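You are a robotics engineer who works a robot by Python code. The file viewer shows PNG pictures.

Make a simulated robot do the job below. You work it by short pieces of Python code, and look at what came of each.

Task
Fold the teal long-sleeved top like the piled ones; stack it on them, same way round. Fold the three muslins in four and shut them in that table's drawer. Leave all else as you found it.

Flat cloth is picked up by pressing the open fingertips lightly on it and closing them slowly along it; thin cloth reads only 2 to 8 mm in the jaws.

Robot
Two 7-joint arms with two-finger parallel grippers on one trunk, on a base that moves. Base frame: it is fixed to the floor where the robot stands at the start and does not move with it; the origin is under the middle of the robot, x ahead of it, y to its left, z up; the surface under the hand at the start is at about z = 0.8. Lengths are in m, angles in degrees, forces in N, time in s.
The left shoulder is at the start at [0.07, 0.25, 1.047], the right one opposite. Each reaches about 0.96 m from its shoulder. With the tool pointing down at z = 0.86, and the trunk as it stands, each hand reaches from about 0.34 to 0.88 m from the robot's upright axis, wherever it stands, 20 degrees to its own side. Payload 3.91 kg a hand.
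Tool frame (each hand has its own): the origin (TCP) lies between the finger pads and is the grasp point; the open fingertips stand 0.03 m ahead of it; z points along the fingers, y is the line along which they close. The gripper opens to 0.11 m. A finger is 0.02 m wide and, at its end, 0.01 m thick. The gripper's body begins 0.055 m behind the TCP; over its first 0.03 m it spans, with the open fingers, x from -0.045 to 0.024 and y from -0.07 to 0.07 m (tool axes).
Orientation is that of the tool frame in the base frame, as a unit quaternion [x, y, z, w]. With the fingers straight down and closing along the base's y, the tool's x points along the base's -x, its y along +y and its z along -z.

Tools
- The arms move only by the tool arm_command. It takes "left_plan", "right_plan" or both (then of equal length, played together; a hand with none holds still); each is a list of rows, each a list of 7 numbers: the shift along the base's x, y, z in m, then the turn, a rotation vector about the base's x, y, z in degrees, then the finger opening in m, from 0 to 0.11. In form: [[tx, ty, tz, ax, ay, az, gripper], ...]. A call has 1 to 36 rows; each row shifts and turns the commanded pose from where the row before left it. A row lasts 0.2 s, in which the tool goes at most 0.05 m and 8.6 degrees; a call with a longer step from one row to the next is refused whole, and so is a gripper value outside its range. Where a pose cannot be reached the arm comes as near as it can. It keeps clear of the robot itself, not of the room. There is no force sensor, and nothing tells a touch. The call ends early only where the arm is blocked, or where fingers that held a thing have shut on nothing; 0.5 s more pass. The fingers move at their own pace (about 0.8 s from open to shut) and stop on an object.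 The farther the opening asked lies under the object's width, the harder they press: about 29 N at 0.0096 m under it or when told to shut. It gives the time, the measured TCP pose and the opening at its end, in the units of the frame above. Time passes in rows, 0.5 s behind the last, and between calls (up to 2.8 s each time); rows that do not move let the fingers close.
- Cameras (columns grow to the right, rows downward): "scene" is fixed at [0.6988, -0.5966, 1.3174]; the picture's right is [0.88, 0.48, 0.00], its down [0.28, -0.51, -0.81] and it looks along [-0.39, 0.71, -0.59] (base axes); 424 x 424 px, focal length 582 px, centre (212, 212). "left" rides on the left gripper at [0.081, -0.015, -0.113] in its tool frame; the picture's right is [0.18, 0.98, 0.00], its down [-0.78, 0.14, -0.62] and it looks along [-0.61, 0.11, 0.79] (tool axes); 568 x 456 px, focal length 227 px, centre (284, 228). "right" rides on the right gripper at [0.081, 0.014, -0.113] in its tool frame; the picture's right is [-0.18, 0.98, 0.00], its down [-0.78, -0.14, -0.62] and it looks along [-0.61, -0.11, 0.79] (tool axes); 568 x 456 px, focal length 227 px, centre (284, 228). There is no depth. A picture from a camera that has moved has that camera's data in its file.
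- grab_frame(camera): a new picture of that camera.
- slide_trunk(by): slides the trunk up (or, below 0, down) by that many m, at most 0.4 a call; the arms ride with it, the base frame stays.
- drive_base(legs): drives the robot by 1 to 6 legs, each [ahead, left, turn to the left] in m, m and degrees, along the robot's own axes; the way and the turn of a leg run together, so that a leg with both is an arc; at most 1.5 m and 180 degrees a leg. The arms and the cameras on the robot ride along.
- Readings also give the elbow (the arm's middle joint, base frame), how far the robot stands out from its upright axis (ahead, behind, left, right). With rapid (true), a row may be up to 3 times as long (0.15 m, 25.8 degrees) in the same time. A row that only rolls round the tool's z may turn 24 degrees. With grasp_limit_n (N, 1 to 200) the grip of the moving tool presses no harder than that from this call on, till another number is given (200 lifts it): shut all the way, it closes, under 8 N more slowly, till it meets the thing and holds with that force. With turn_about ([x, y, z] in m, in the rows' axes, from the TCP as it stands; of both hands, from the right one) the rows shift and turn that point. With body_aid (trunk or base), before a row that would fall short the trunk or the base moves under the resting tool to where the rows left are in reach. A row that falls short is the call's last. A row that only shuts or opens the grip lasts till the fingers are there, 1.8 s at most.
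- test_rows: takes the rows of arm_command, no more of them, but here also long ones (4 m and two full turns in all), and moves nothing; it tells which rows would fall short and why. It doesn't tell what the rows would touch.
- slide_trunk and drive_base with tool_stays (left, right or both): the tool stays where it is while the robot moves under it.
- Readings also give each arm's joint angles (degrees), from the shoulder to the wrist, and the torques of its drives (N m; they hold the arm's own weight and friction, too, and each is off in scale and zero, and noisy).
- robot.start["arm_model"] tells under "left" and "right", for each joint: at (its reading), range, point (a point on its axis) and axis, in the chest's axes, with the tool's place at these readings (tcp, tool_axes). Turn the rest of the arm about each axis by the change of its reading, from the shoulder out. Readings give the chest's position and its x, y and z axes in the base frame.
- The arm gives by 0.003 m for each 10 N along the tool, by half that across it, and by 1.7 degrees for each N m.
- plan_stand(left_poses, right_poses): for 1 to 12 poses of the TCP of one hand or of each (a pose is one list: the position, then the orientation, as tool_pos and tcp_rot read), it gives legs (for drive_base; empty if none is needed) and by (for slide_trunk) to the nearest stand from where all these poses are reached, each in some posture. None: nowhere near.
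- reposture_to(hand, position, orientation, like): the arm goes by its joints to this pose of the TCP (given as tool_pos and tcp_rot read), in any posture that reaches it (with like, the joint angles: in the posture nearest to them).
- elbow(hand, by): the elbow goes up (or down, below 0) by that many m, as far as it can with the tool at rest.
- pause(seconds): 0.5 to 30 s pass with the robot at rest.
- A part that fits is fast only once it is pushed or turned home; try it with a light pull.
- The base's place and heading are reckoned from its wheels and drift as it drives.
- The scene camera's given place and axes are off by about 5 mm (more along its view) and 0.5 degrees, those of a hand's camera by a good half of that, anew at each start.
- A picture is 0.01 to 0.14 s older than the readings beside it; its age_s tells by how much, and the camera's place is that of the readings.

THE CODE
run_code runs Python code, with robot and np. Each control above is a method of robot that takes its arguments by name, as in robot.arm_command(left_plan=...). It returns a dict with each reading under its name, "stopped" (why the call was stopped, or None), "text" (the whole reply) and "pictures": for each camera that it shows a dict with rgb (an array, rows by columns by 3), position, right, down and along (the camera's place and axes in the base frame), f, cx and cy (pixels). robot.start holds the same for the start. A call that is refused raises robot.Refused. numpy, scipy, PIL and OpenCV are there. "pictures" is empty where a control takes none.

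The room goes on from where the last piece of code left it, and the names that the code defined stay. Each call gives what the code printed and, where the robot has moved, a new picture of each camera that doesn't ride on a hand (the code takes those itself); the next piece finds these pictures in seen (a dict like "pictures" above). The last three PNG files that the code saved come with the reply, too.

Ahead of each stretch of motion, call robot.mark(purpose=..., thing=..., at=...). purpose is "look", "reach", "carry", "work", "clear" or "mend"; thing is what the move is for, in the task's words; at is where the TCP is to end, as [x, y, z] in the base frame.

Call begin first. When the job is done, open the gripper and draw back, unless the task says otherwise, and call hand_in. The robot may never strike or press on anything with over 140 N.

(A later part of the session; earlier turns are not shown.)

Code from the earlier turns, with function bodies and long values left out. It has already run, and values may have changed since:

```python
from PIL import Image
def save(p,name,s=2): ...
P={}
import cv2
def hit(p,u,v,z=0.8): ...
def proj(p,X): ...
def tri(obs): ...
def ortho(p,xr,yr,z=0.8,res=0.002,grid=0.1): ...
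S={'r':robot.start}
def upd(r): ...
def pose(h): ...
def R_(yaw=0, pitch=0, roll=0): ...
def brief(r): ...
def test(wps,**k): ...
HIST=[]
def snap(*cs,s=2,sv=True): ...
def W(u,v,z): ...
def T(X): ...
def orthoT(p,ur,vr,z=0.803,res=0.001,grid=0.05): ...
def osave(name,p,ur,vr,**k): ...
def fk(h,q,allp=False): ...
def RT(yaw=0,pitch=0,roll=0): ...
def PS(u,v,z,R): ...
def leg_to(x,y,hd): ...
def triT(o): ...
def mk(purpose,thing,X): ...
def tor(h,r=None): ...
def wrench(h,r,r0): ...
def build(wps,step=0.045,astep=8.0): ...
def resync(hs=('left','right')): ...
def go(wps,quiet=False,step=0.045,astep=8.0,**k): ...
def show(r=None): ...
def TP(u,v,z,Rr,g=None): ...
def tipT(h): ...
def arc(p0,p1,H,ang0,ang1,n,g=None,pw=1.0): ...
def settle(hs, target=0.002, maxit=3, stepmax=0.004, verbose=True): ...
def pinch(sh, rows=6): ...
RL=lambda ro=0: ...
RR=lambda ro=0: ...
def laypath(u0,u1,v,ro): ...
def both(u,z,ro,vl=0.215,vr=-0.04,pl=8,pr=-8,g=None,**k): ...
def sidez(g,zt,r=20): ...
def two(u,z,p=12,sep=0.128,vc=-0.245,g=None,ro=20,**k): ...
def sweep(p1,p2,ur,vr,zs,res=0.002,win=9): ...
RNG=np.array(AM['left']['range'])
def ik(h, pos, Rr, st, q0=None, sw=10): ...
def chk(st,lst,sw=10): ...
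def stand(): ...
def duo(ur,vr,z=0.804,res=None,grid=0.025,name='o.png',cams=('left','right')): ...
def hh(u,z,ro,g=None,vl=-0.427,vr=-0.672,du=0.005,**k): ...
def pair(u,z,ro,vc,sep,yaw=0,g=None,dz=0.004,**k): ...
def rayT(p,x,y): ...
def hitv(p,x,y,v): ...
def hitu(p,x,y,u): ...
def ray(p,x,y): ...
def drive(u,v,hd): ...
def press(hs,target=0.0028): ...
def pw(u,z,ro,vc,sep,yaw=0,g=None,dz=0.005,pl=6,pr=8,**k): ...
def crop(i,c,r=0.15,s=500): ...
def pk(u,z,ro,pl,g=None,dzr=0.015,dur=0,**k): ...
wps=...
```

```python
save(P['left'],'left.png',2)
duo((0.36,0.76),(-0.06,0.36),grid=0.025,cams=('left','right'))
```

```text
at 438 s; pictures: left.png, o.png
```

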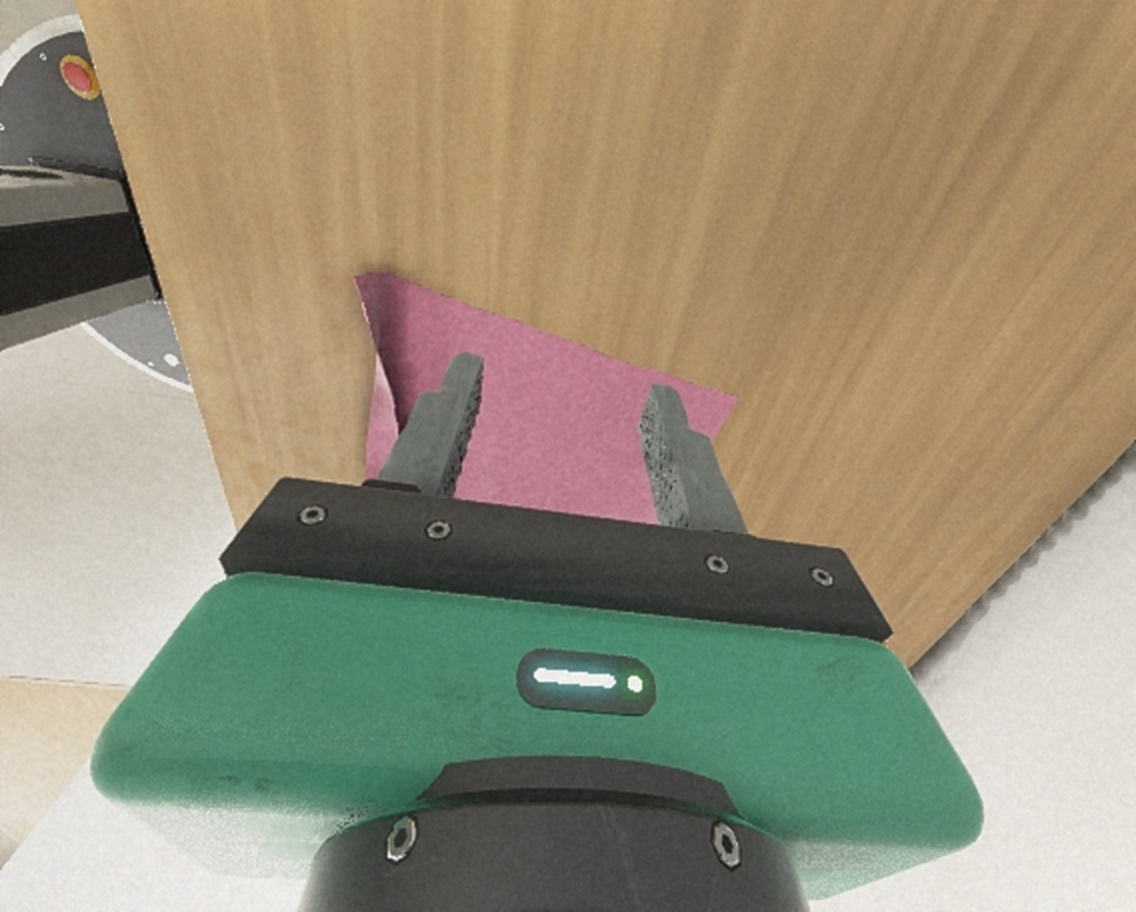

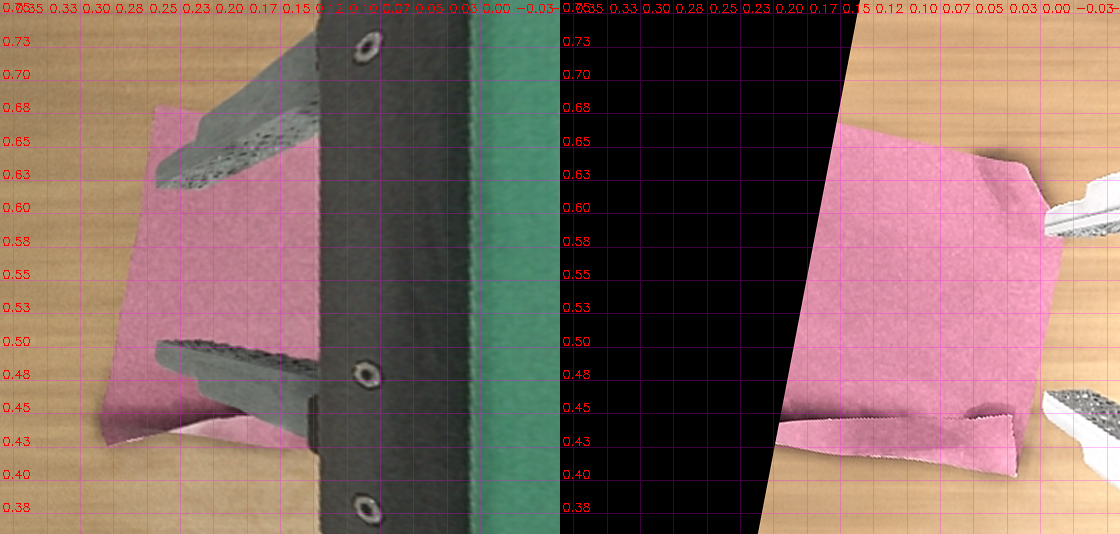

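```python
Rm=RT(-102,0,0)
mk('reach','pink muslin',W(0.491,0.02,0.835))
wps=[{'left':TP(0.542,0.249,0.84,Rm,0.062),'right':TP(0.492,0.021,0.845,Rm,0.062)},{'left':TP(0.5415,0.249,0.7995,Rm,0.062),'right':TP(0.4915,0.021,0.8035,Rm,0.062),'n':2}]
go(wps); press(['left','right'])
snap('left','right','scene')
duo((0.36,0.76),(-0.06,0.36),grid=0.025,cams=('left','right'))
```

```text
t 440.3 stopped None base [-0.0124, 0.1423, -17.9] chest z 1.3365
left tip [0.5424 0.2485 0.8008] err [ 0.9 -0.6  1.3] 0.4 gap 0.0617 q [67.2, 23.6, -103.3, 77.4, 72.5, -64.5, -42.0] el [0.36 0.53 1.19]
right tip [0.4928 0.0202 0.8049] err [ 1.4 -0.7  1.4] 0.2 gap 0.0619 q [58.0, 28.2, -91.6, 87.6, -118.6, 73.0, -13.6] el [ 0.32 -0.29  1.14]
t 440.8 stopped None base [-0.0124, 0.1423, -17.9] chest z 1.3365
left tip [0.5425 0.2484 0.8008] err [ 0.9 -0.7  2.8] 0.3 gap 0.0617 q [67.2, 23.6, -103.3, 77.3, 72.4, -64.4, -42.0] el [0.36 0.53 1.19]
right tip [0.493  0.0206 0.8048] err [ 1.5 -0.3  2.7] 0.2 gap 0.0619 q [58.0, 28.1, -91.6, 87.5, -118.6, 73.0, -13.6] el [ 0.32 -0.29  1.14]
hist 235 .. 237
at 441 s; pictures: scene, right.png, scene.png, o.png
```

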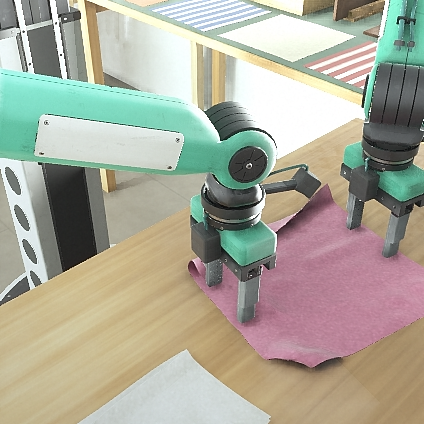

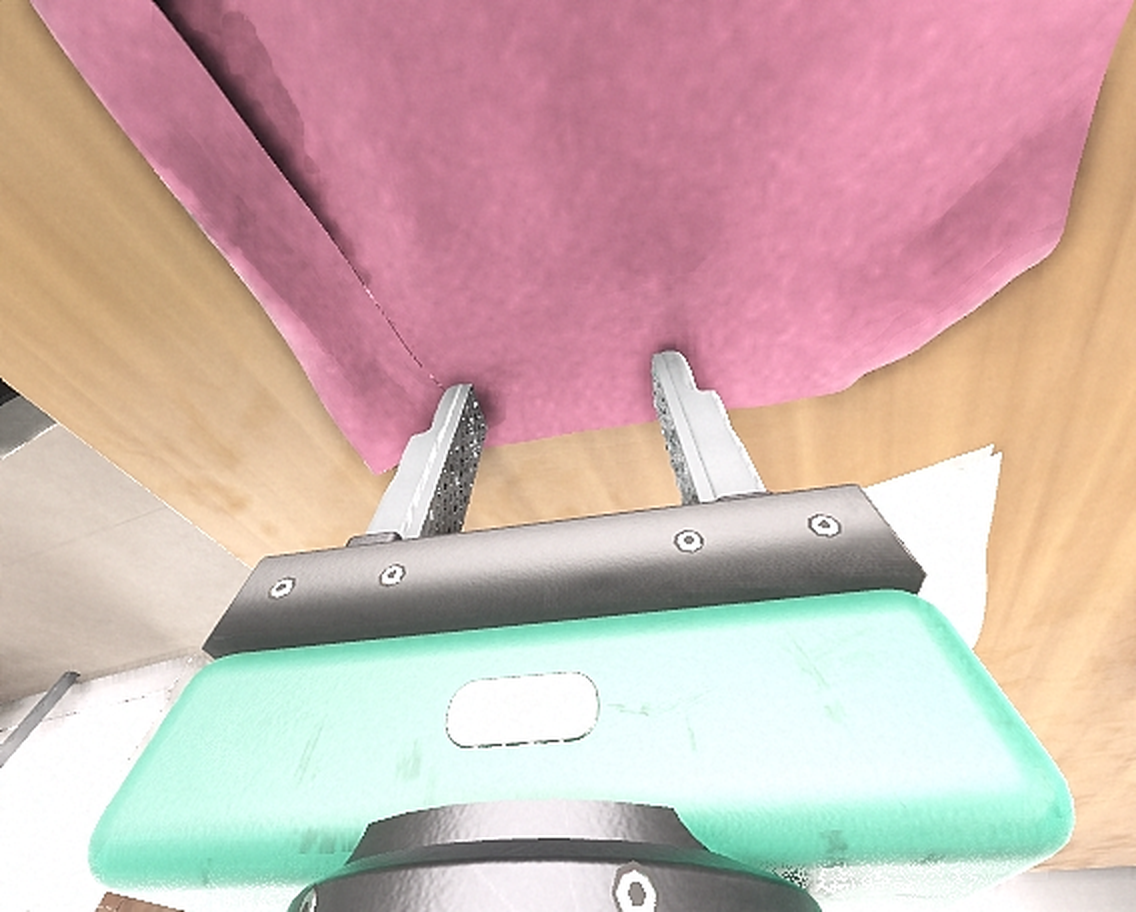

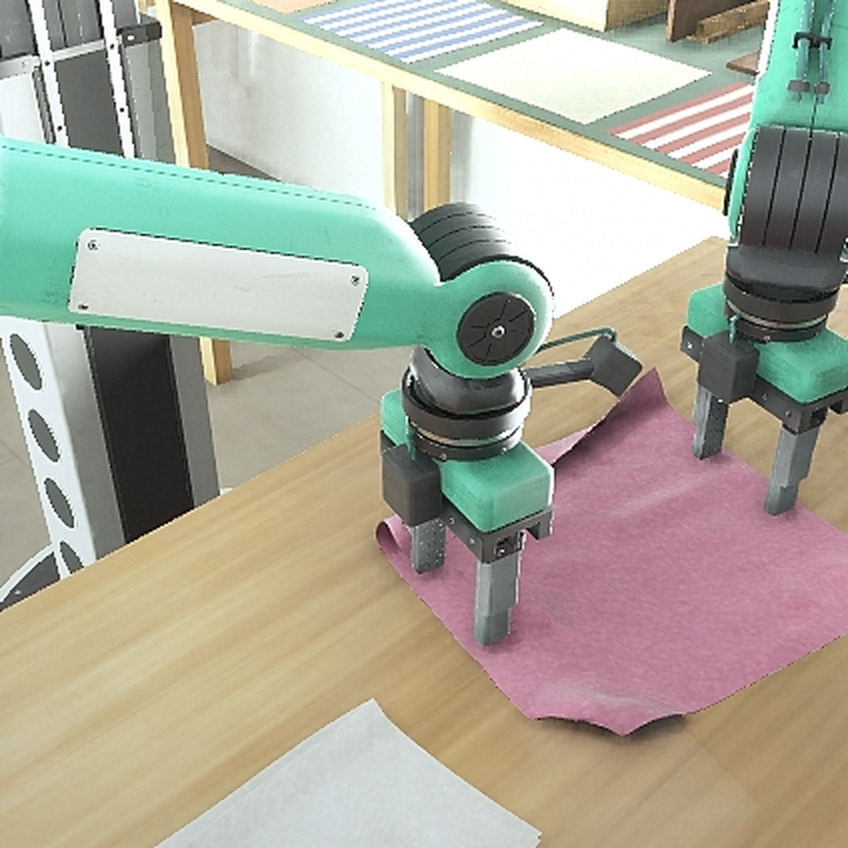

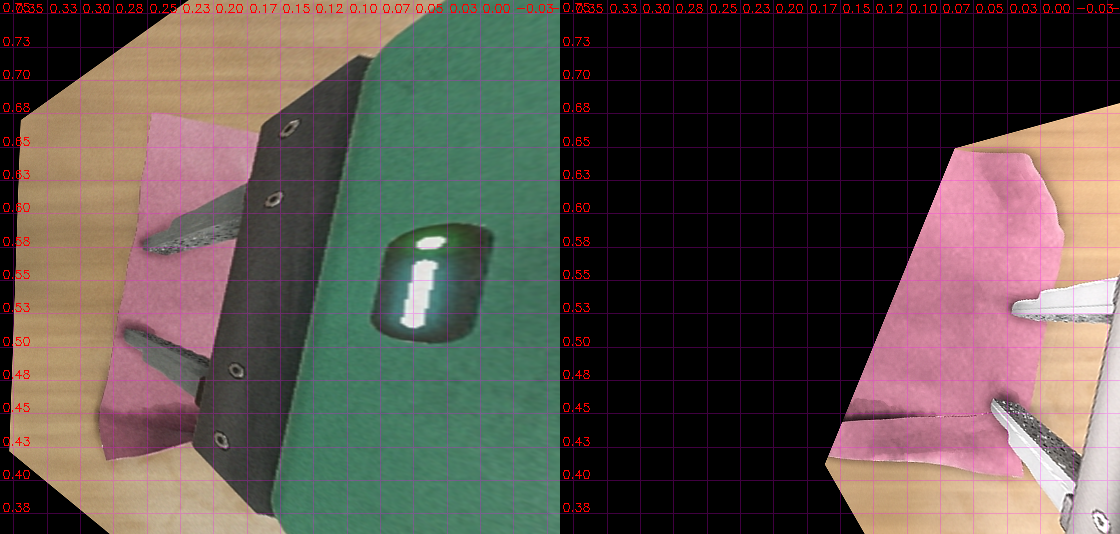

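```python
pinch({'left':(0,0,0),'right':(0,0,0)},rows=9)
snap('left','right','scene')
duo((0.36,0.76),(-0.06,0.36),grid=0.025,cams=('left','right'))
if min(S['r']['left_finger_gap'],S['r']['right_finger_gap'])>0.001:
    mk('work','pink muslin',W(0.45,0.02,0.86))
    wps=[pair(0.517,0.86,0,0.135,0.233,-12.3,n=2),pair(0.53,0.98,0,0.135,0.234,-8,n=4)]
    go(wps); snap('left','right','scene')
```

```text
t 444.4 stopped None base [-0.0124, 0.1423, -17.9] chest z 1.3365
left tip [0.5425 0.2482 0.8008] err [ 1.  -0.8  2.8] 0.2 gap 0.0106 q [67.1, 23.6, -103.1, 77.3, 72.5, -64.4, -42.0] el [0.36 0.53 1.19]
right tip [0.4929 0.0208 0.8049] err [ 1.4 -0.2  2.8] 0.2 gap 0.0023 q [58.0, 28.1, -91.6, 87.5, -118.7, 73.0, -13.6] el [ 0.32 -0.29  1.14]
hist 238 .. 240
t 446.8 stopped None base [-0.0124, 0.1423, -17.9] chest z 1.3367
left tip [0.546  0.2506 0.9798] err [-0.3 -0.2 -0.2] 0.3 gap 0.0106 q [81.0, 30.2, -97.3, 93.0, 81.1, -78.5, -34.0] el [0.36 0.57 1.28]
right tip [0.5142 0.0193 0.9851] err [0.3 0.1 1.1] 0.4 gap 0.0023 q [71.2, 32.2, -84.5, 99.6, -106.9, 87.8, -14.8] el [ 0.35 -0.31  1.23]
hist 241 .. 243
at 448 s; pictures: scene, left.png, right.png, scene.png
```

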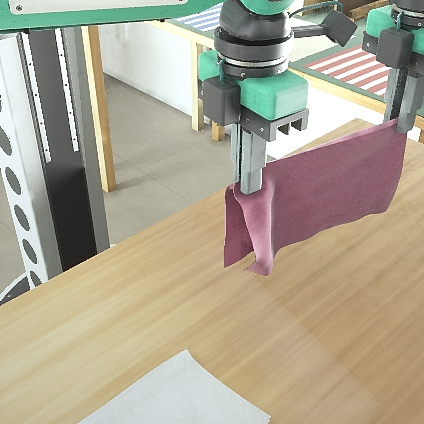

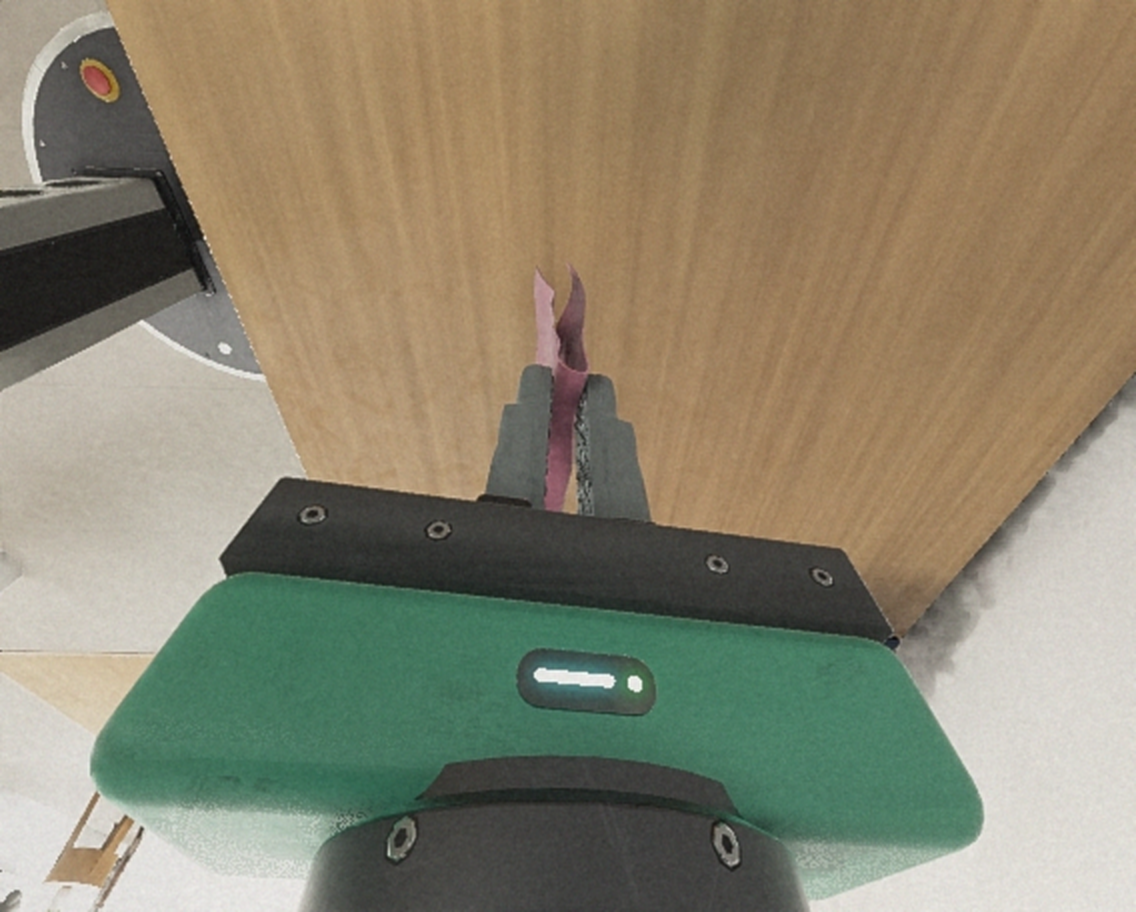

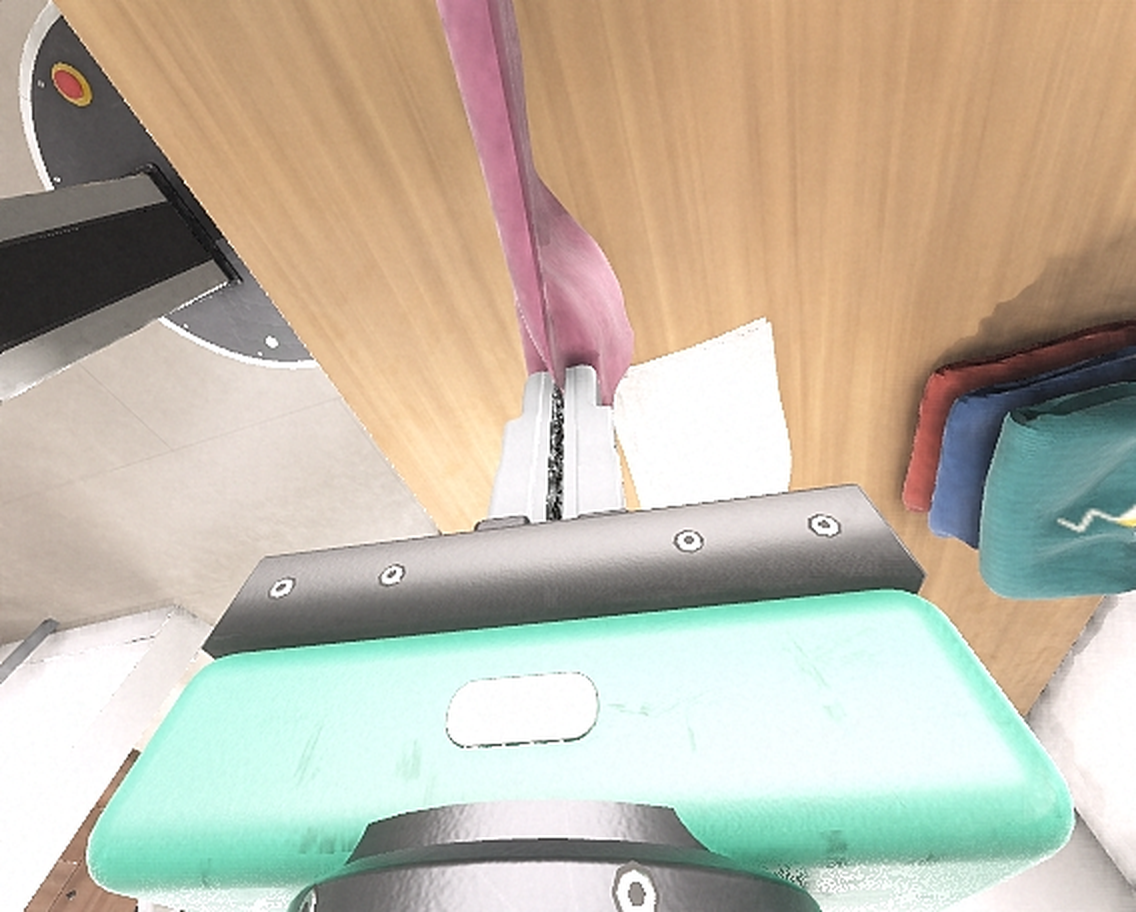

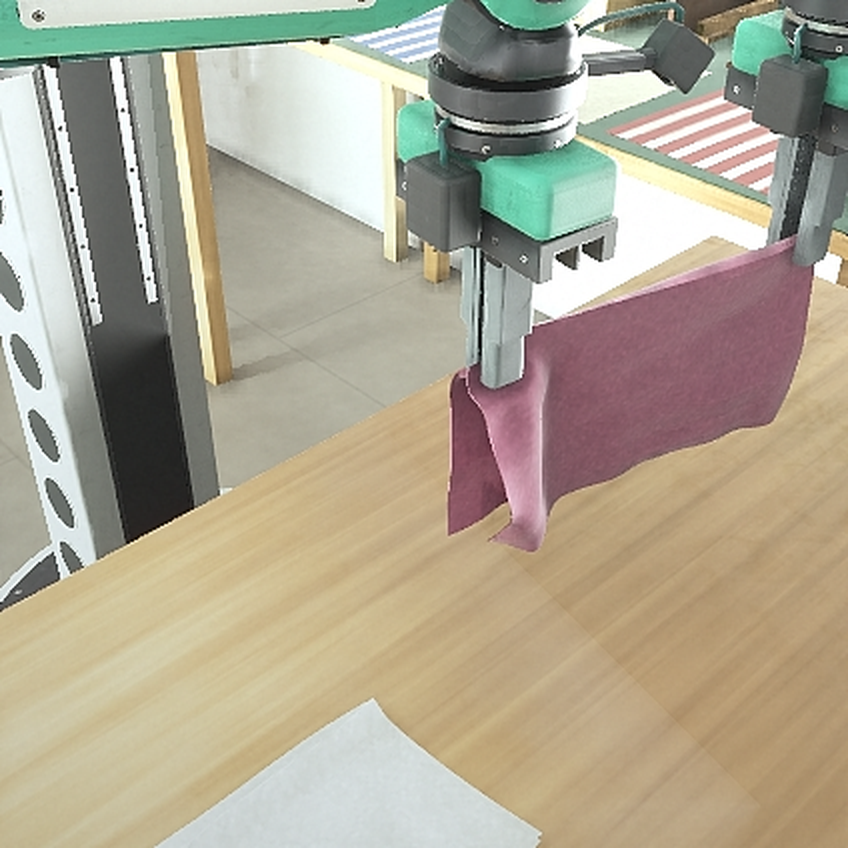

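```python
def cr(i,x0,y0,x1,y1,s): return cv2.resize(HIST[i][1]['rgb'][y0:y1,x0:x1],None,fx=s,fy=s,interpolation=cv2.INTER_CUBIC)
ims=[cr(162,60,250,130,330,6),cr(170,165,165,235,245,6),cr(215,110,15,180,95,6)]
Image.fromarray(np.hstack(ims)).save('z.png')
print('left end',triT([(HIST[162][1],176/2,577/2),(HIST[170][1],394/2,360/2),(HIST[215][1],254/2,44/2)]))
print('right end',triT([(HIST[170][1],399/2,454/2),(HIST[215][1],320/2,174/2)]))
# older views that see the table's front from below its top or from far
c=[]
for i,(cam,p) in enumerate(HIST):
    if cam=='scene': continue
    uv,w=proj(p,W(0.29,-0.58,0.74)); t=T(np.array(p['position']))
    if w>0.05 and 0<uv[0]<568 and 0<uv[1]<456 and t[0]<0.30: c.append((i,cam,np.round(t,2),np.round(uv)))
for x in c: print(x)
```

```text
left end (array([ 0.2728, -0.5666,  0.7172]), [array([ 2.5, -0.2]), array([ 0.3, -0.7]), array([-1. ,  0.7])])
right end (array([ 0.2716, -0.6861,  0.7155]), [array([ 0.4, -0. ]), array([-0.4,  0.1])])
(30, 'left', array([0.29, 0.11, 0.93]), array([73.,  0.]))
at 448 s; pictures: z.png
```

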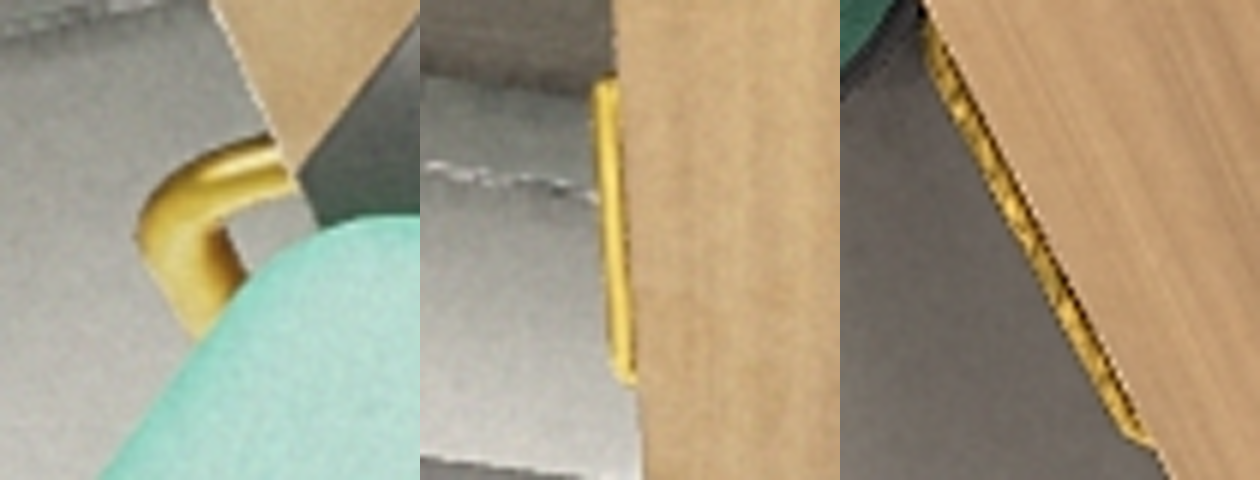

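```python
for st in [(-0.06,-0.15,-20,1.20),(-0.10,-0.10,-20,1.20)]:
    print(st)
    chk(st,[('handle','right',TP(0.284,-0.626,0.709,RT(-90,0,60))),('pulled.5','right',TP(0.16,-0.626,0.709,RT(-90,0,60))),('pulled','right',TP(0.03,-0.626,0.709,RT(-90,0,60)))])
    chk(st,[('yellow','right',TP(0.52,-0.55,0.806,RT(-180))),('white','right',TP(0.575,-0.21,0.806,RT(-180))),('pink','right',TP(0.40,-0.215,0.806,RT(-180))),
            ('over','right',TP(0.17,-0.74,0.86,RT(-180,0,0))),('lay','right',TP(0.17,-0.63,0.71,RT(-180,0,40)))])
    chk(st,[('yellow0','right',TP(0.52,-0.55,0.806,RT(0))),('white0','right',TP(0.575,-0.21,0.806,RT(0))),('pink0','right',TP(0.40,-0.215,0.806,RT(0))),
            ('over0','right',TP(0.17,-0.74,0.86,RT(0,0,0))),('lay0','right',TP(0.17,-0.63,0.71,RT(0,0,-40)))])
    chk(st,[(n,h,w[h]) for n,w in [('p0',pair(0.34,0.94,0,-0.215,0.234)),('p1',pair(0.445,0.836,-35,-0.215,0.234))] for h in ['left','right']])
```

```text
(-0.06, -0.15, -20, 1.2)
handle     right err 0.000 margin   0(J5) q [ -21   47  -15  110 -164   15  -68] el [-0.26 -0.65  0.94] sw -18 wr [ 0.09 -0.63  0.82]
pulled.5   right err 0.000 margin   0(J7) q [ -46   54   -5  116  -59   -7 -172] el [-0.34 -0.66  1.02] sw 12 wr [-0.03 -0.63  0.82]
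pulled     right err 0.000 margin   0(J1) q [ -66   77  -16  115  -99  -42 -123] el [-0.29 -0.75  1.14] sw 75 wr [-0.16 -0.63  0.82]
yellow     right err 0.000 margin  43(J6) q [  82   28 -103   73  -92   72   26] el [ 0.2  -0.69  1.14] sw 10 wr [ 0.52 -0.55  1.03]
white      right err 0.000 margin  12(J2) q [  81  -11 -107   53  -88   73   45] el [ 0.31 -0.45  1.13] sw 10 wr [ 0.58 -0.21  1.03]
pink       right err 0.000 margin  26(J2) q [  84    3 -110   95  -98   71   75] el [ 0.29 -0.55  1.15] sw 10 wr [ 0.4  -0.21  1.03]
over       right err 0.000 margin  27(J4) q [  68   87  -87  117 -100   74   12] el [-0.18 -0.79  1.19] sw 10 wr [ 0.17 -0.74  1.08]
lay        right err 0.000 margin  10(J5) q [  56   54 -110  120 -154  100   64] el [ 0.   -0.77  1.05] sw 10 wr [ 0.17 -0.49  0.88]
yellow0    right err 0.000 margin  18(J7) q [  82   28 -103   73  -92   72 -154] el [ 0.2  -0.69  1.14] sw 10 wr [ 0.52 -0.55  1.03]
white0     right err 0.000 margin  12(J2) q [  81  -11 -107   53  -88   73 -135] el [ 0.31 -0.45  1.13] sw 10 wr [ 0.58 -0.21  1.03]
pink0      right err 0.000 margin  26(J2) q [  84    3 -110   95  -98   71 -105] el [ 0.29 -0.55  1.15] sw 10 wr [ 0.4  -0.22  1.03]
over0      right err 0.000 margin   4(J7) q [  68   87  -87  117 -100   74 -168] el [-0.18 -0.79  1.19] sw 10 wr [ 0.17 -0.74  1.08]
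lay0       right err 0.000 margin  10(J5) q [  56   54 -110  121 -154  100 -116] el [ 0.   -0.77  1.05] sw 10 wr [ 0.17 -0.49  0.88]
p0         left  err 0.000 margin   4(J4) q [  99   50 -108  140   85  -78   19] el [0.44 0.25 1.24] sw 10 wr [ 0.34 -0.1   1.16]
p0         right err 0.000 margin  26(J4) q [  96   25 -102  118  -90   79  -17] el [ 0.21 -0.67  1.24] sw 10 wr [ 0.34 -0.33  1.16]
p1         left  err 0.000 margin  32(J6) q [  80   47 -104   97  114  -83  -25] el [0.45 0.23 1.15] sw 10 wr [ 0.57 -0.1   1.02]
p1         right err 0.000 margin  16(J6) q [  81    3 -106   62  -68   99  -52] el [ 0.29 -0.54  1.14] sw 10 wr [ 0.57 -0.33  1.02]
(-0.1, -0.1, -20, 1.2)
handle     right err 0.000 margin   5(J7) q [  11   66  -56  102  -42  -16 -167] el [-0.2  -0.71  1.03] sw 10 wr [ 0.09 -0.63  0.82]
pulled.5   right err 0.000 margin   5(J7) q [ -36   59   -9  110  -57   -5 -167] el [-0.34 -0.64  1.02] sw 10 wr [-0.03 -0.63  0.82]
pulled     right err 0.000 margin   0(J5) q [ -63   52   10  111 -164  -12  -67] el [-0.43 -0.58  1.07] sw 28 wr [-0.16 -0.63  0.82]
yellow     right err 0.000 margin  43(J6) q [  81   24 -102   58  -89   72   14] el [ 0.17 -0.62  1.14] sw 10 wr [ 0.52 -0.55  1.03]
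white      right err 0.000 margin  11(J2) q [  80  -12 -106   42  -86   74   34] el [ 0.27 -0.39  1.13] sw 10 wr [ 0.58 -0.21  1.03]
pink       right err 0.000 margin  31(J2) q [  83    8 -109   91  -97   71   66] el [ 0.24 -0.52  1.15] sw 10 wr [ 0.4  -0.21  1.03]
over       right err 0.000 margin  38(J4) q [ 79  82 -97 106 -96  74   5] el [-0.19 -0.75  1.18] sw 10 wr [ 0.17 -0.74  1.08]
lay        right err 0.000 margin  11(J5) q [  55   56 -103  114 -153   95   55] el [-0.05 -0.72  1.06] sw 10 wr [ 0.17 -0.49  0.88]
yellow0    right err 0.000 margin   6(J7) q [  81   24 -102   58  -89   72 -166] el [ 0.17 -0.62  1.14] sw 10 wr [ 0.52 -0.55  1.03]
white0     right err 0.000 margin  11(J2) q [  80  -12 -106   42  -86   74 -146] el [ 0.27 -0.39  1.13] sw 10 wr [ 0.58 -0.21  1.03]
pink0      right err 0.000 margin  31(J2) q [  83    8 -109   91  -97   71 -114] el [ 0.24 -0.52  1.15] sw 10 wr [ 0.4  -0.22  1.03]
over0      right err 0.002 margin   0(J7) q [ 122   76 -147  107  -91   64 -172] el [-0.16 -0.75  1.24] sw 22 wr [ 0.17 -0.73  1.08]
lay0       right err 0.000 margin  11(J5) q [  55   56 -103  114 -153   95 -125] el [-0.05 -0.72  1.06] sw 10 wr [ 0.17 -0.49  0.88]
p0         left  err 0.000 margin  14(J4) q [  97   43 -106  130   87  -78   16] el [0.42 0.26 1.24] sw 10 wr [ 0.34 -0.1   1.16]
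p0         right err 0.000 margin  32(J4) q [  96   29 -103  112  -89   79  -28] el [ 0.15 -0.64  1.23] sw 10 wr [ 0.34 -0.33  1.16]
p1         left  err 0.000 margin  30(J6) q [  81   38 -104   85  116  -85  -28] el [0.43 0.22 1.14] sw 10 wr [ 0.57 -0.1   1.02]
p1         right err 0.000 margin  11(J6) q [  80    1 -105   49  -71  104  -62] el [ 0.25 -0.48  1.13] sw 10 wr [ 0.57 -0.33  1.02]
at 448 s; pictures: none, as the robot has not moved
```

```python
def margin(st,h,tps,sw=10):
    q0=None; mn=999; info=''; elv=0
    for tp in tps:
        q,e,el,s,wr=ik(h,tp[0],tp[1],st,q0,sw); q0=q
        mg=np.minimum(q-RNG[:,0],RNG[:,1]-q); m=mg.min()-e*3000
        m=min(m,abs(q[5])+5)
        if m<mn: mn=m; info='J%d'%(mg.argmin()+1)
        elv=min(elv,el[1])
    return round(mn),info,round(elv,2)
for st in [(-0.05,-0.12,-30,1.2),(-0.02,-0.10,-45,1.2),(0.02,-0.08,-60,1.2),(0.06,-0.08,-75,1.2),(-0.02,-0.10,-45,1.08),(0.06,-0.08,-75,1.08)]:
    out=[]
    for pt in (0,25):
        out.append(margin(st,'right',[TP(u,-0.626,0.709,RT(-90,pt,45)) for u in (0.28,0.16,0.03)]))
    out.append(margin(st,'right',[TP(0.17,-0.74,0.86,RT(-180,0,0)),TP(0.17,-0.63,0.71,RT(-180,0,35))]))
    out.append(margin(st,'right',[TP(0.52,-0.55,0.806,RT(-180))]))
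    out.append(margin(st,'left',[TP(0.17,-0.74,0.86,RT(0,0,0)),TP(0.17,-0.63,0.71,RT(0,0,-35))]))
    out.append([margin(st,'left',[TP(u,v,0.806,RT(0))])[0] for u,v in [(0.52,-0.55),(0.575,-0.21),(0.47,0.135)]])
    print(st,out)
```

```text
(-0.05, -0.12, -30, 1.2) [(0, 'J5', np.float64(-0.73)), (0, 'J7', np.float64(-0.74)), (14, 'J5', np.float64(-0.76)), (38, 'J2', np.float64(-0.63)), (-233, 'J2', np.float64(-0.26)), [12, 42, 0]]
(-0.02, -0.1, -45, 1.2) [(10, 'J5', np.float64(-0.69)), (3, 'J7', np.float64(-0.69)), (16, 'J5', np.float64(-0.72)), (18, 'J2', np.float64(-0.56)), (-97, 'J2', np.float64(-0.34)), [36, 34, 9]]
(0.02, -0.08, -60, 1.2) [(20, 'J5', np.float64(-0.63)), (9, 'J7', np.float64(-0.63)), (16, 'J5', np.float64(-0.66)), (-5, 'J2', np.float64(-0.48)), (0, 'J7', np.float64(-0.41)), [43, 21, 0]]
(0.06, -0.08, -75, 1.2) [(20, 'J3', np.float64(-0.58)), (14, 'J7', np.float64(-0.58)), (16, 'J5', np.float64(-0.61)), (-103, 'J2', np.float64(-0.49)), (0, 'J7', np.float64(-0.47)), [44, 8, -4]]
(-0.02, -0.1, -45, 1.08) [(0, 'J3', np.float64(-0.71)), (6, 'J4', np.float64(-0.71)), (21, 'J6', np.float64(-0.72)), (21, 'J2', np.float64(-0.58)), (-87, 'J2', np.float64(-0.35)), [35, 28, 2]]
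(0.06, -0.08, -75, 1.08) [(28, 'J3', np.float64(-0.6)), (0, 'J5', np.float64(-0.6)), (26, 'J5', np.float64(-0.61)), (-85, 'J2', np.float64(-0.51)), (0, 'J7', np.float64(-0.47)), [37, 2, -16]]
at 448 s; pictures: none, as the robot has not moved
```

```python
for st in [(0.03,-0.12,-65,1.15),(0.05,-0.14,-70,1.15),(0.05,-0.12,-80,1.15),(0.0,-0.15,-65,1.15)]:
    out=[margin(st,'right',[TP(u,-0.626,0.709,RT(-90,5,45)) for u in (0.28,0.16,0.03)])]
    out.append(margin(st,'left',[TP(0.17,-0.74,0.86,RT(-180,0,0)),TP(0.17,-0.63,0.71,RT(-180,0,35))]))
    out.append([margin(st,'left',[TP(u,v,0.806,RT(-180))])[:2] for u,v in [(0.52,-0.55),(0.575,-0.21)]])
    print(st,out)
wps=[pair(0.455,0.945,-8,0.135,0.234,0,n=3),pair(0.472,0.912,-14,0.135,0.234,n=2),pair(0.515,0.872,-22,0.135,0.234,n=2),pair(0.565,0.838,-30,0.135,0.234,n=3)]
chk(stand(),[(str(i),h,wps[i][h]) for i in (0,3) for h in ['left','right']])
test(wps); go(wps)
snap('left','right','scene')
```

```text
(0.03, -0.12, -65, 1.15) [(13, 'J5', np.float64(-0.67)), (18, 'J2', np.float64(-0.46)), [(41, 'J6'), (11, 'J4')]]
(0.05, -0.14, -70, 1.15) [(13, 'J5', np.float64(-0.67)), (25, 'J2', np.float64(-0.5)), [(38, 'J4'), (5, 'J4')]]
(0.05, -0.12, -80, 1.15) [(24, 'J3', np.float64(-0.61)), (29, 'J3', np.float64(-0.51)), [(34, 'J4'), (4, 'J4')]]
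(0.0, -0.15, -65, 1.15) [(4, 'J5', np.float64(-0.7)), (24, 'J2', np.float64(-0.47)), [(41, 'J6'), (13, 'J4')]]
0          left  err 0.000 margin  40(J3) q [  83   32 -107  101   88  -73  -21] el [0.36 0.58 1.29] sw 10 wr [0.49 0.25 1.16]
0          right err 0.000 margin  40(J3) q [  83   31 -107  101  -92   73  -20] el [ 0.36 -0.31  1.29] sw 10 wr [0.49 0.02 1.17]
3          left  err 0.000 margin  25(J6) q [  69    7 -105   36  106  -90  -62] el [0.38 0.41 1.19] sw 10 wr [0.68 0.25 1.03]
3          right err 0.000 margin  25(J6) q [  70    7 -105   37  -73   90  -61] el [ 0.38 -0.14  1.19] sw 10 wr [0.68 0.02 1.03]
10 rows: every row is in reach
t 450.6 stopped None base [-0.0124, 0.1423, -17.9] chest z 1.336
left tip [0.564  0.2514 0.8384] err [-1.1 -0.6  0.4] 0.2 gap 0.0106 q [67.7, 9.5, -97.3, 41.7, 99.3, -91.3, -58.2] el [0.38 0.43 1.18]
right tip [0.565  0.0179 0.8429] err [-0.2 -0.   1. ] 0.5 gap 0.0023 q [64.4, 9.8, -86.9, 42.5, -90.2, 95.2, -56.9] el [ 0.37 -0.16  1.17]
hist 244 .. 246
at 451 s; pictures: scene, left.png, right.png, scene.png
```

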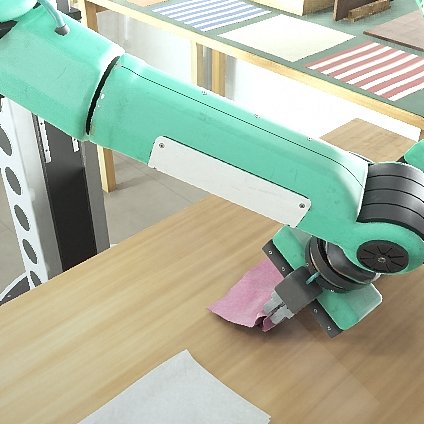

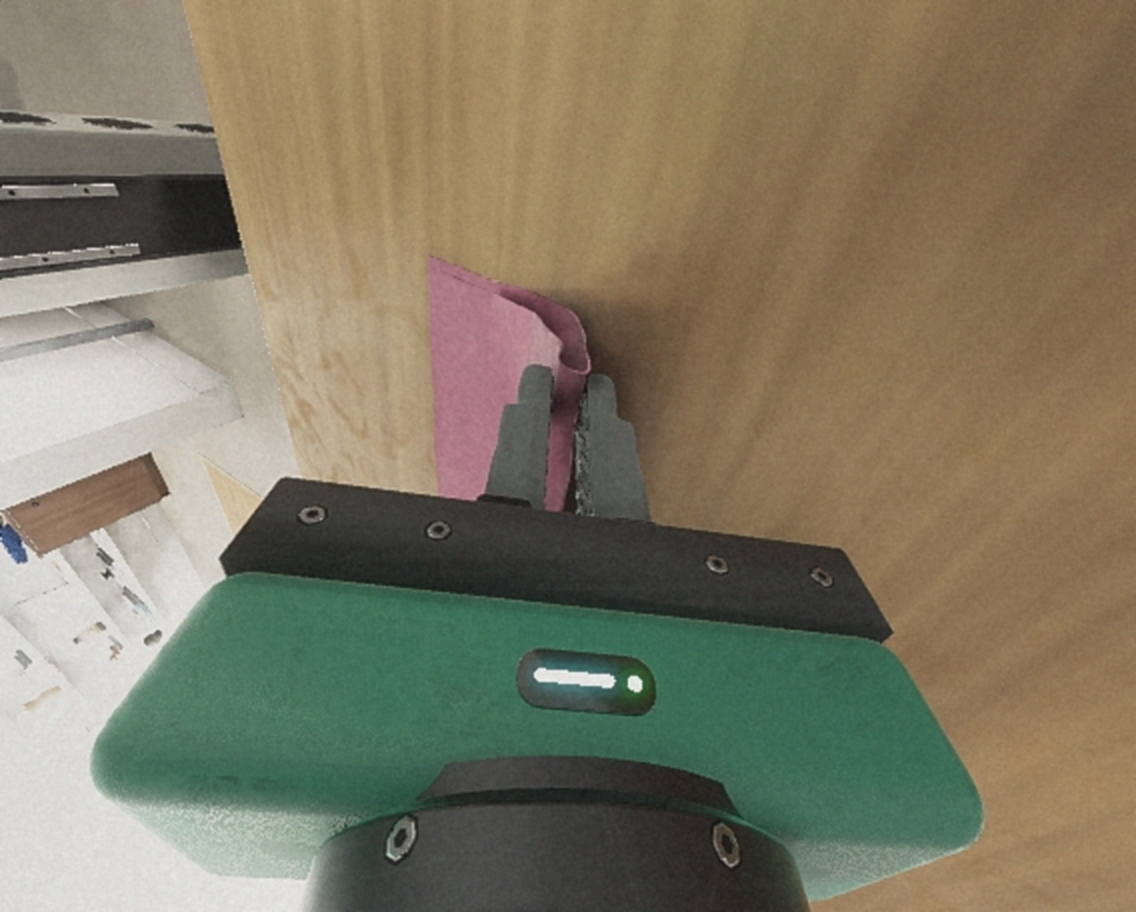

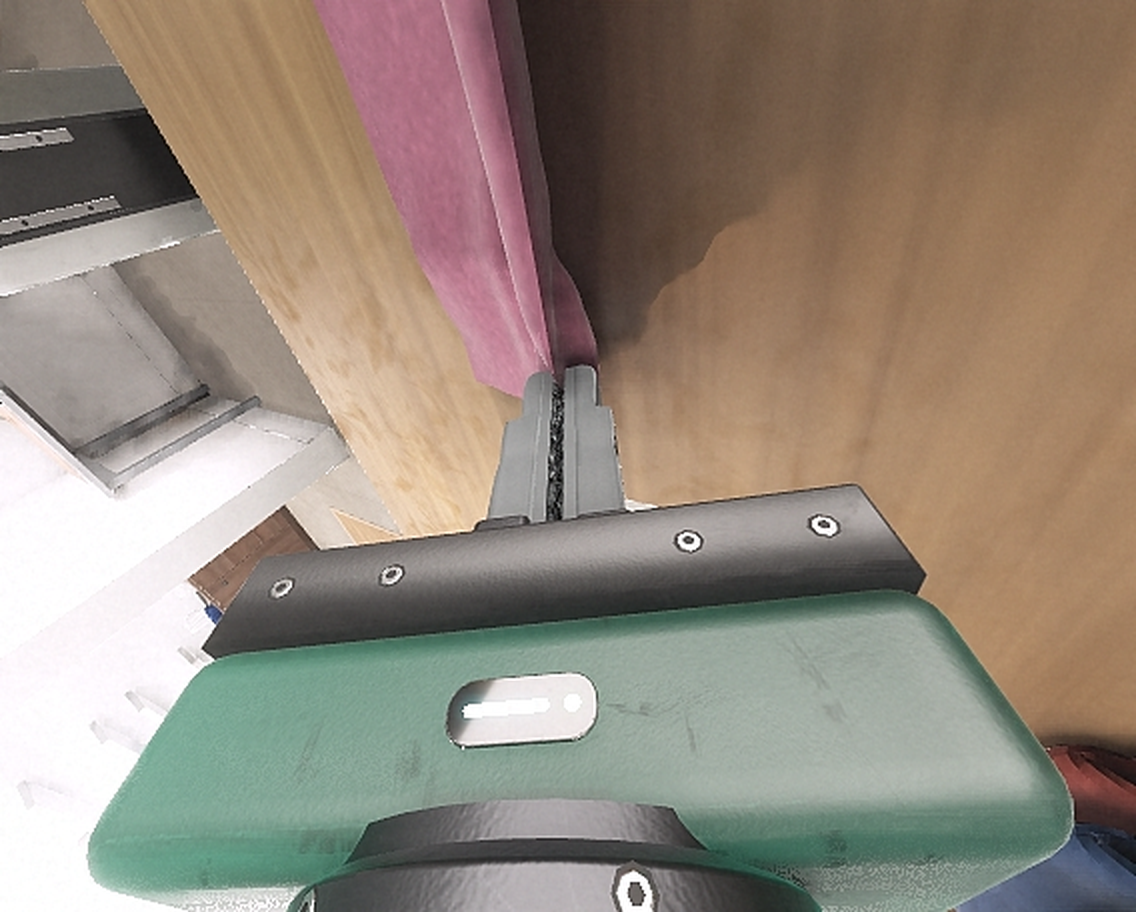

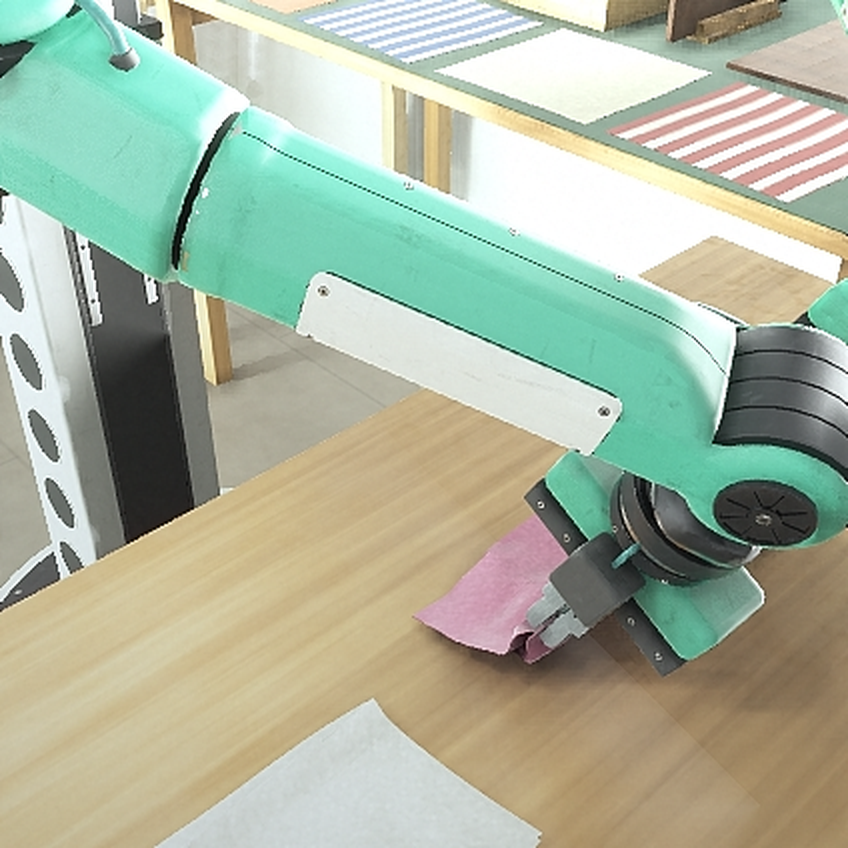

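```python
mk('clear','pink muslin',W(0.54,0.135,0.94))
wps=[pair(0.572,0.837,-27,0.135,0.234,g=0.022,n=2),pair(0.61,0.836,-17,0.135,0.234,g=0.024,n=2),
     {'left':TP(0.61,0.25,0.88,RT(-95,0,-8),0.03),'right':TP(0.61,0.0,0.885,RT(-90,0,-8),0.03),'n':2},
     {'left':TP(0.53,0.135,0.92,RT(-180,0,0),0.062),'right':TP(0.47,-0.20,0.97,RT(-60,-20,15),0.035)}]
chk(stand(),[('e',h,wps[-1][h]) for h in ['left','right']])
test(wps); go(wps)
snap('left','right','scene')
duo((0.40,0.68),(-0.05,0.32),grid=0.025,cams=('left','scene'))
```

```text
e          left  err 0.000 margin  36(J2) q [  81   13 -108   82   84  -70 -109] el [0.4  0.46 1.27] sw 10 wr [0.53 0.13 1.14]
e          right err 0.000 margin  41(J4) q [ 75  69 -97 103 -78  56 -96] el [ 0.17 -0.48  1.29] sw 10 wr [ 0.46 -0.29  1.17]
17 rows: every row is in reach
t 455.4 stopped None base [-0.0124, 0.1423, -17.9] chest z 1.3368
left tip [0.5286 0.1342 0.921 ] err [-1.2 -0.7  1. ] 0.3 gap 0.0617 q [78.7, 14.6, -103.5, 83.9, 80.6, -72.7, -108.2] el [0.4  0.47 1.26]
right tip [ 0.4706 -0.2005  0.9709] err [ 0.4 -0.6  0.9] 0.5 gap 0.0333 q [59.7, 69.6, -77.7, 104.8, -83.5, 61.4, -94.1] el [ 0.15 -0.49  1.26]
hist 247 .. 249
at 455 s; pictures: scene, right.png, scene.png, o.png
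```

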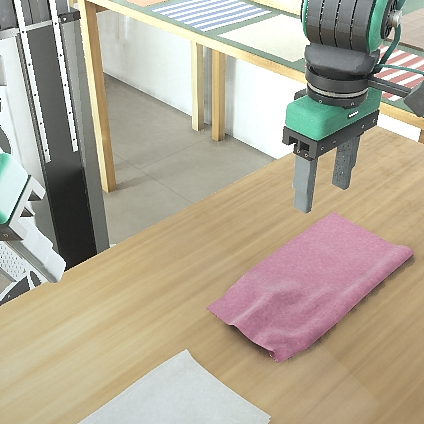

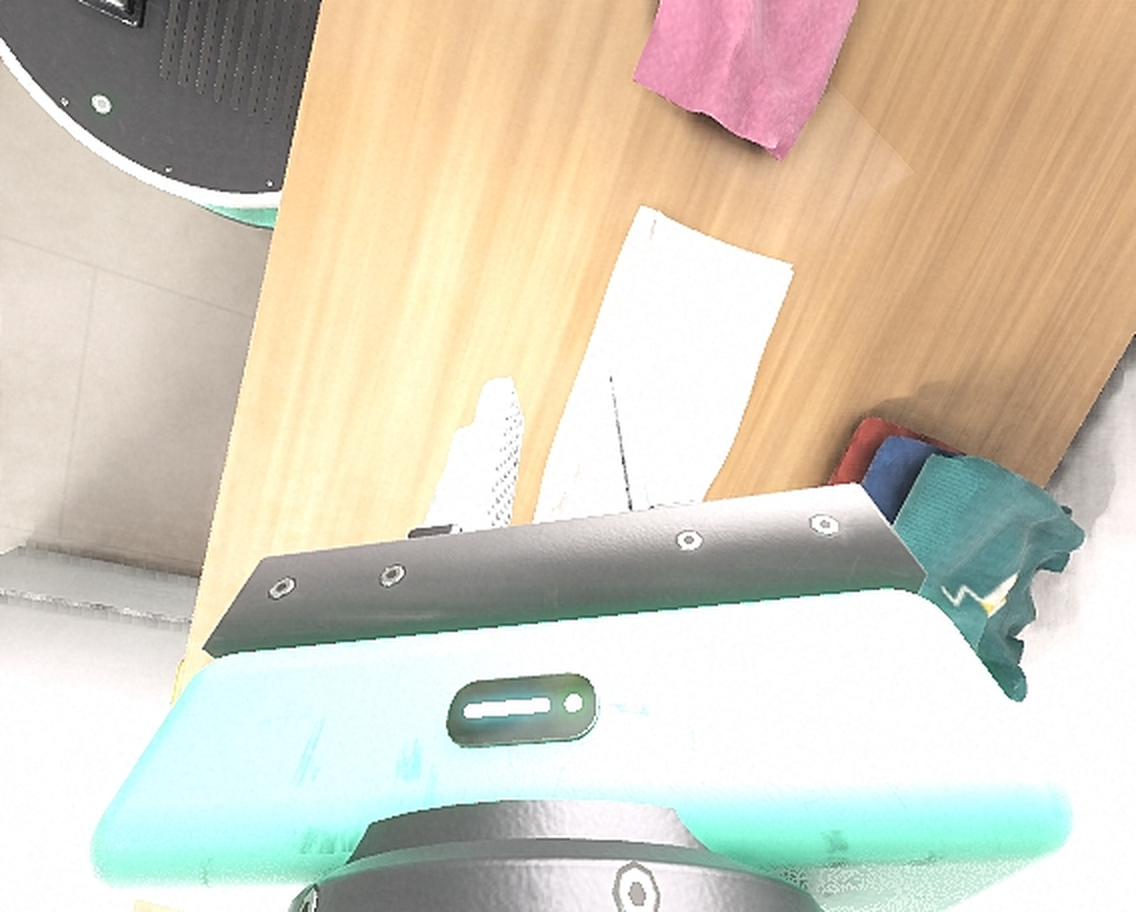

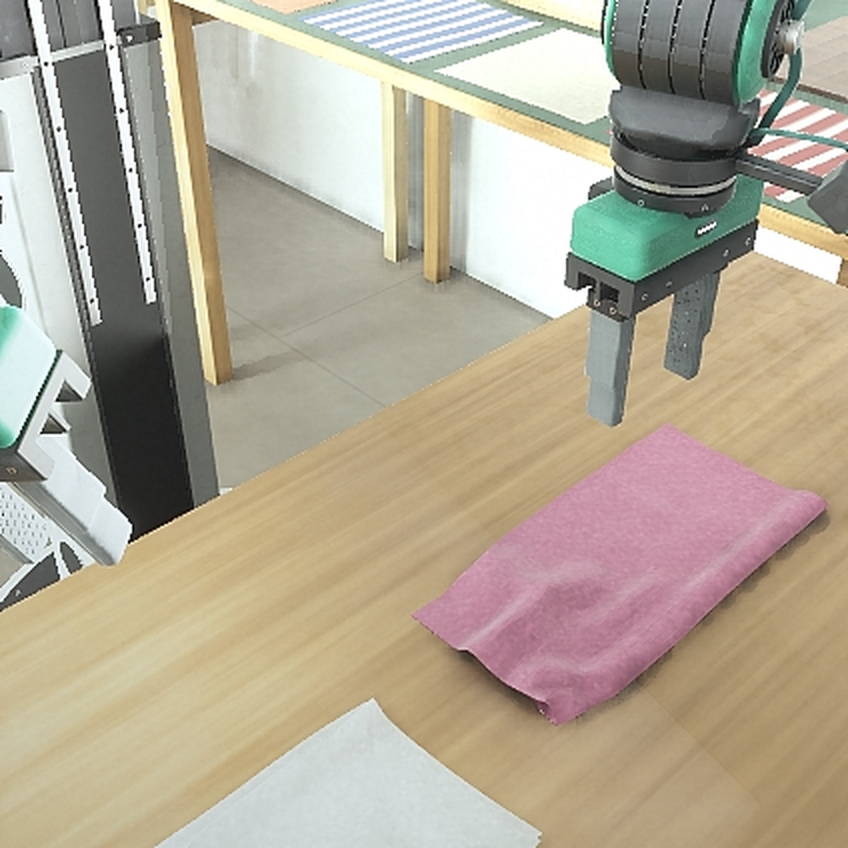

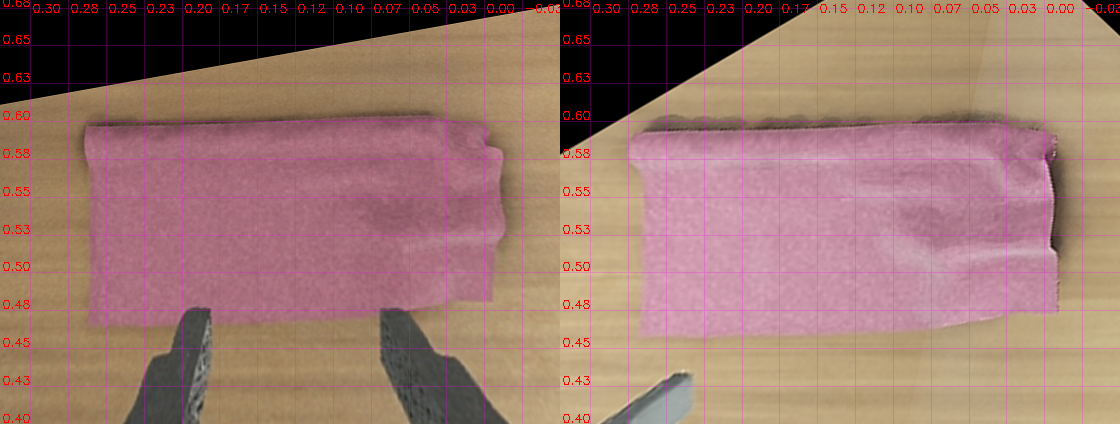

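```python
mk('reach','pink muslin',W(0.535,0.125,0.835))
R180=RT(-178,0,0)
go([{'left':TP(0.536,0.125,0.7995,R180,0.064),'n':4}]); press(['left'])
snap('left','scene'); save(P['scene'],'s0.png',2)
pinch({'left':(0,0,0)},rows=9)
snap('left','scene')
```

```text
t 457.5 stopped None base [-0.0124, 0.1423, -17.9] chest z 1.3366
left tip [0.5359 0.125  0.8013] err [-0.   0.1  1.8] 0.2 gap 0.0636 q [68.8, 8.5, -106.9, 68.9, 76.0, -64.4, -111.2] el [0.38 0.42 1.19]
right tip [ 0.4697 -0.2003  0.9716] err [-0.5 -0.4  1.6] 0.5 gap 0.0333 q [59.7, 69.7, -77.7, 104.9, -83.6, 61.4, -94.0] el [ 0.15 -0.49  1.26]
t 458.0 stopped None base [-0.0124, 0.1423, -17.9] chest z 1.3366
left tip [0.536  0.1248 0.8012] err [ 0.1 -0.1  2.7] 0.2 gap 0.0636 q [68.7, 8.4, -106.9, 68.7, 76.0, -64.4, -111.3] el [0.38 0.42 1.19]
right tip [ 0.4696 -0.2003  0.9717] err [-0.6 -0.3  1.7] 0.5 gap 0.0333 q [59.7, 69.7, -77.7, 104.9, -83.6, 61.4, -94.0] el [ 0.15 -0.49  1.26]
hist 250 .. 251
t 465.7 stopped None base [-0.0124, 0.1422, -17.9] chest z 1.3365
left tip [0.5361 0.125  0.8012] err [-0.   0.1  2.7] 0.4 gap 0.0025 q [68.7, 8.6, -106.9, 69.1, 75.6, -64.2, -110.9] el [0.38 0.42 1.19]
right tip [ 0.4697 -0.2003  0.9716] err [-0.5 -0.4  1.6] 0.5 gap 0.0333 q [59.7, 69.6, -77.7, 104.9, -83.6, 61.4, -94.0] el [ 0.15 -0.49  1.26]
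hist 252 .. 253
at 466 s; pictures: scene, s0.png, left.png, scene.png
```

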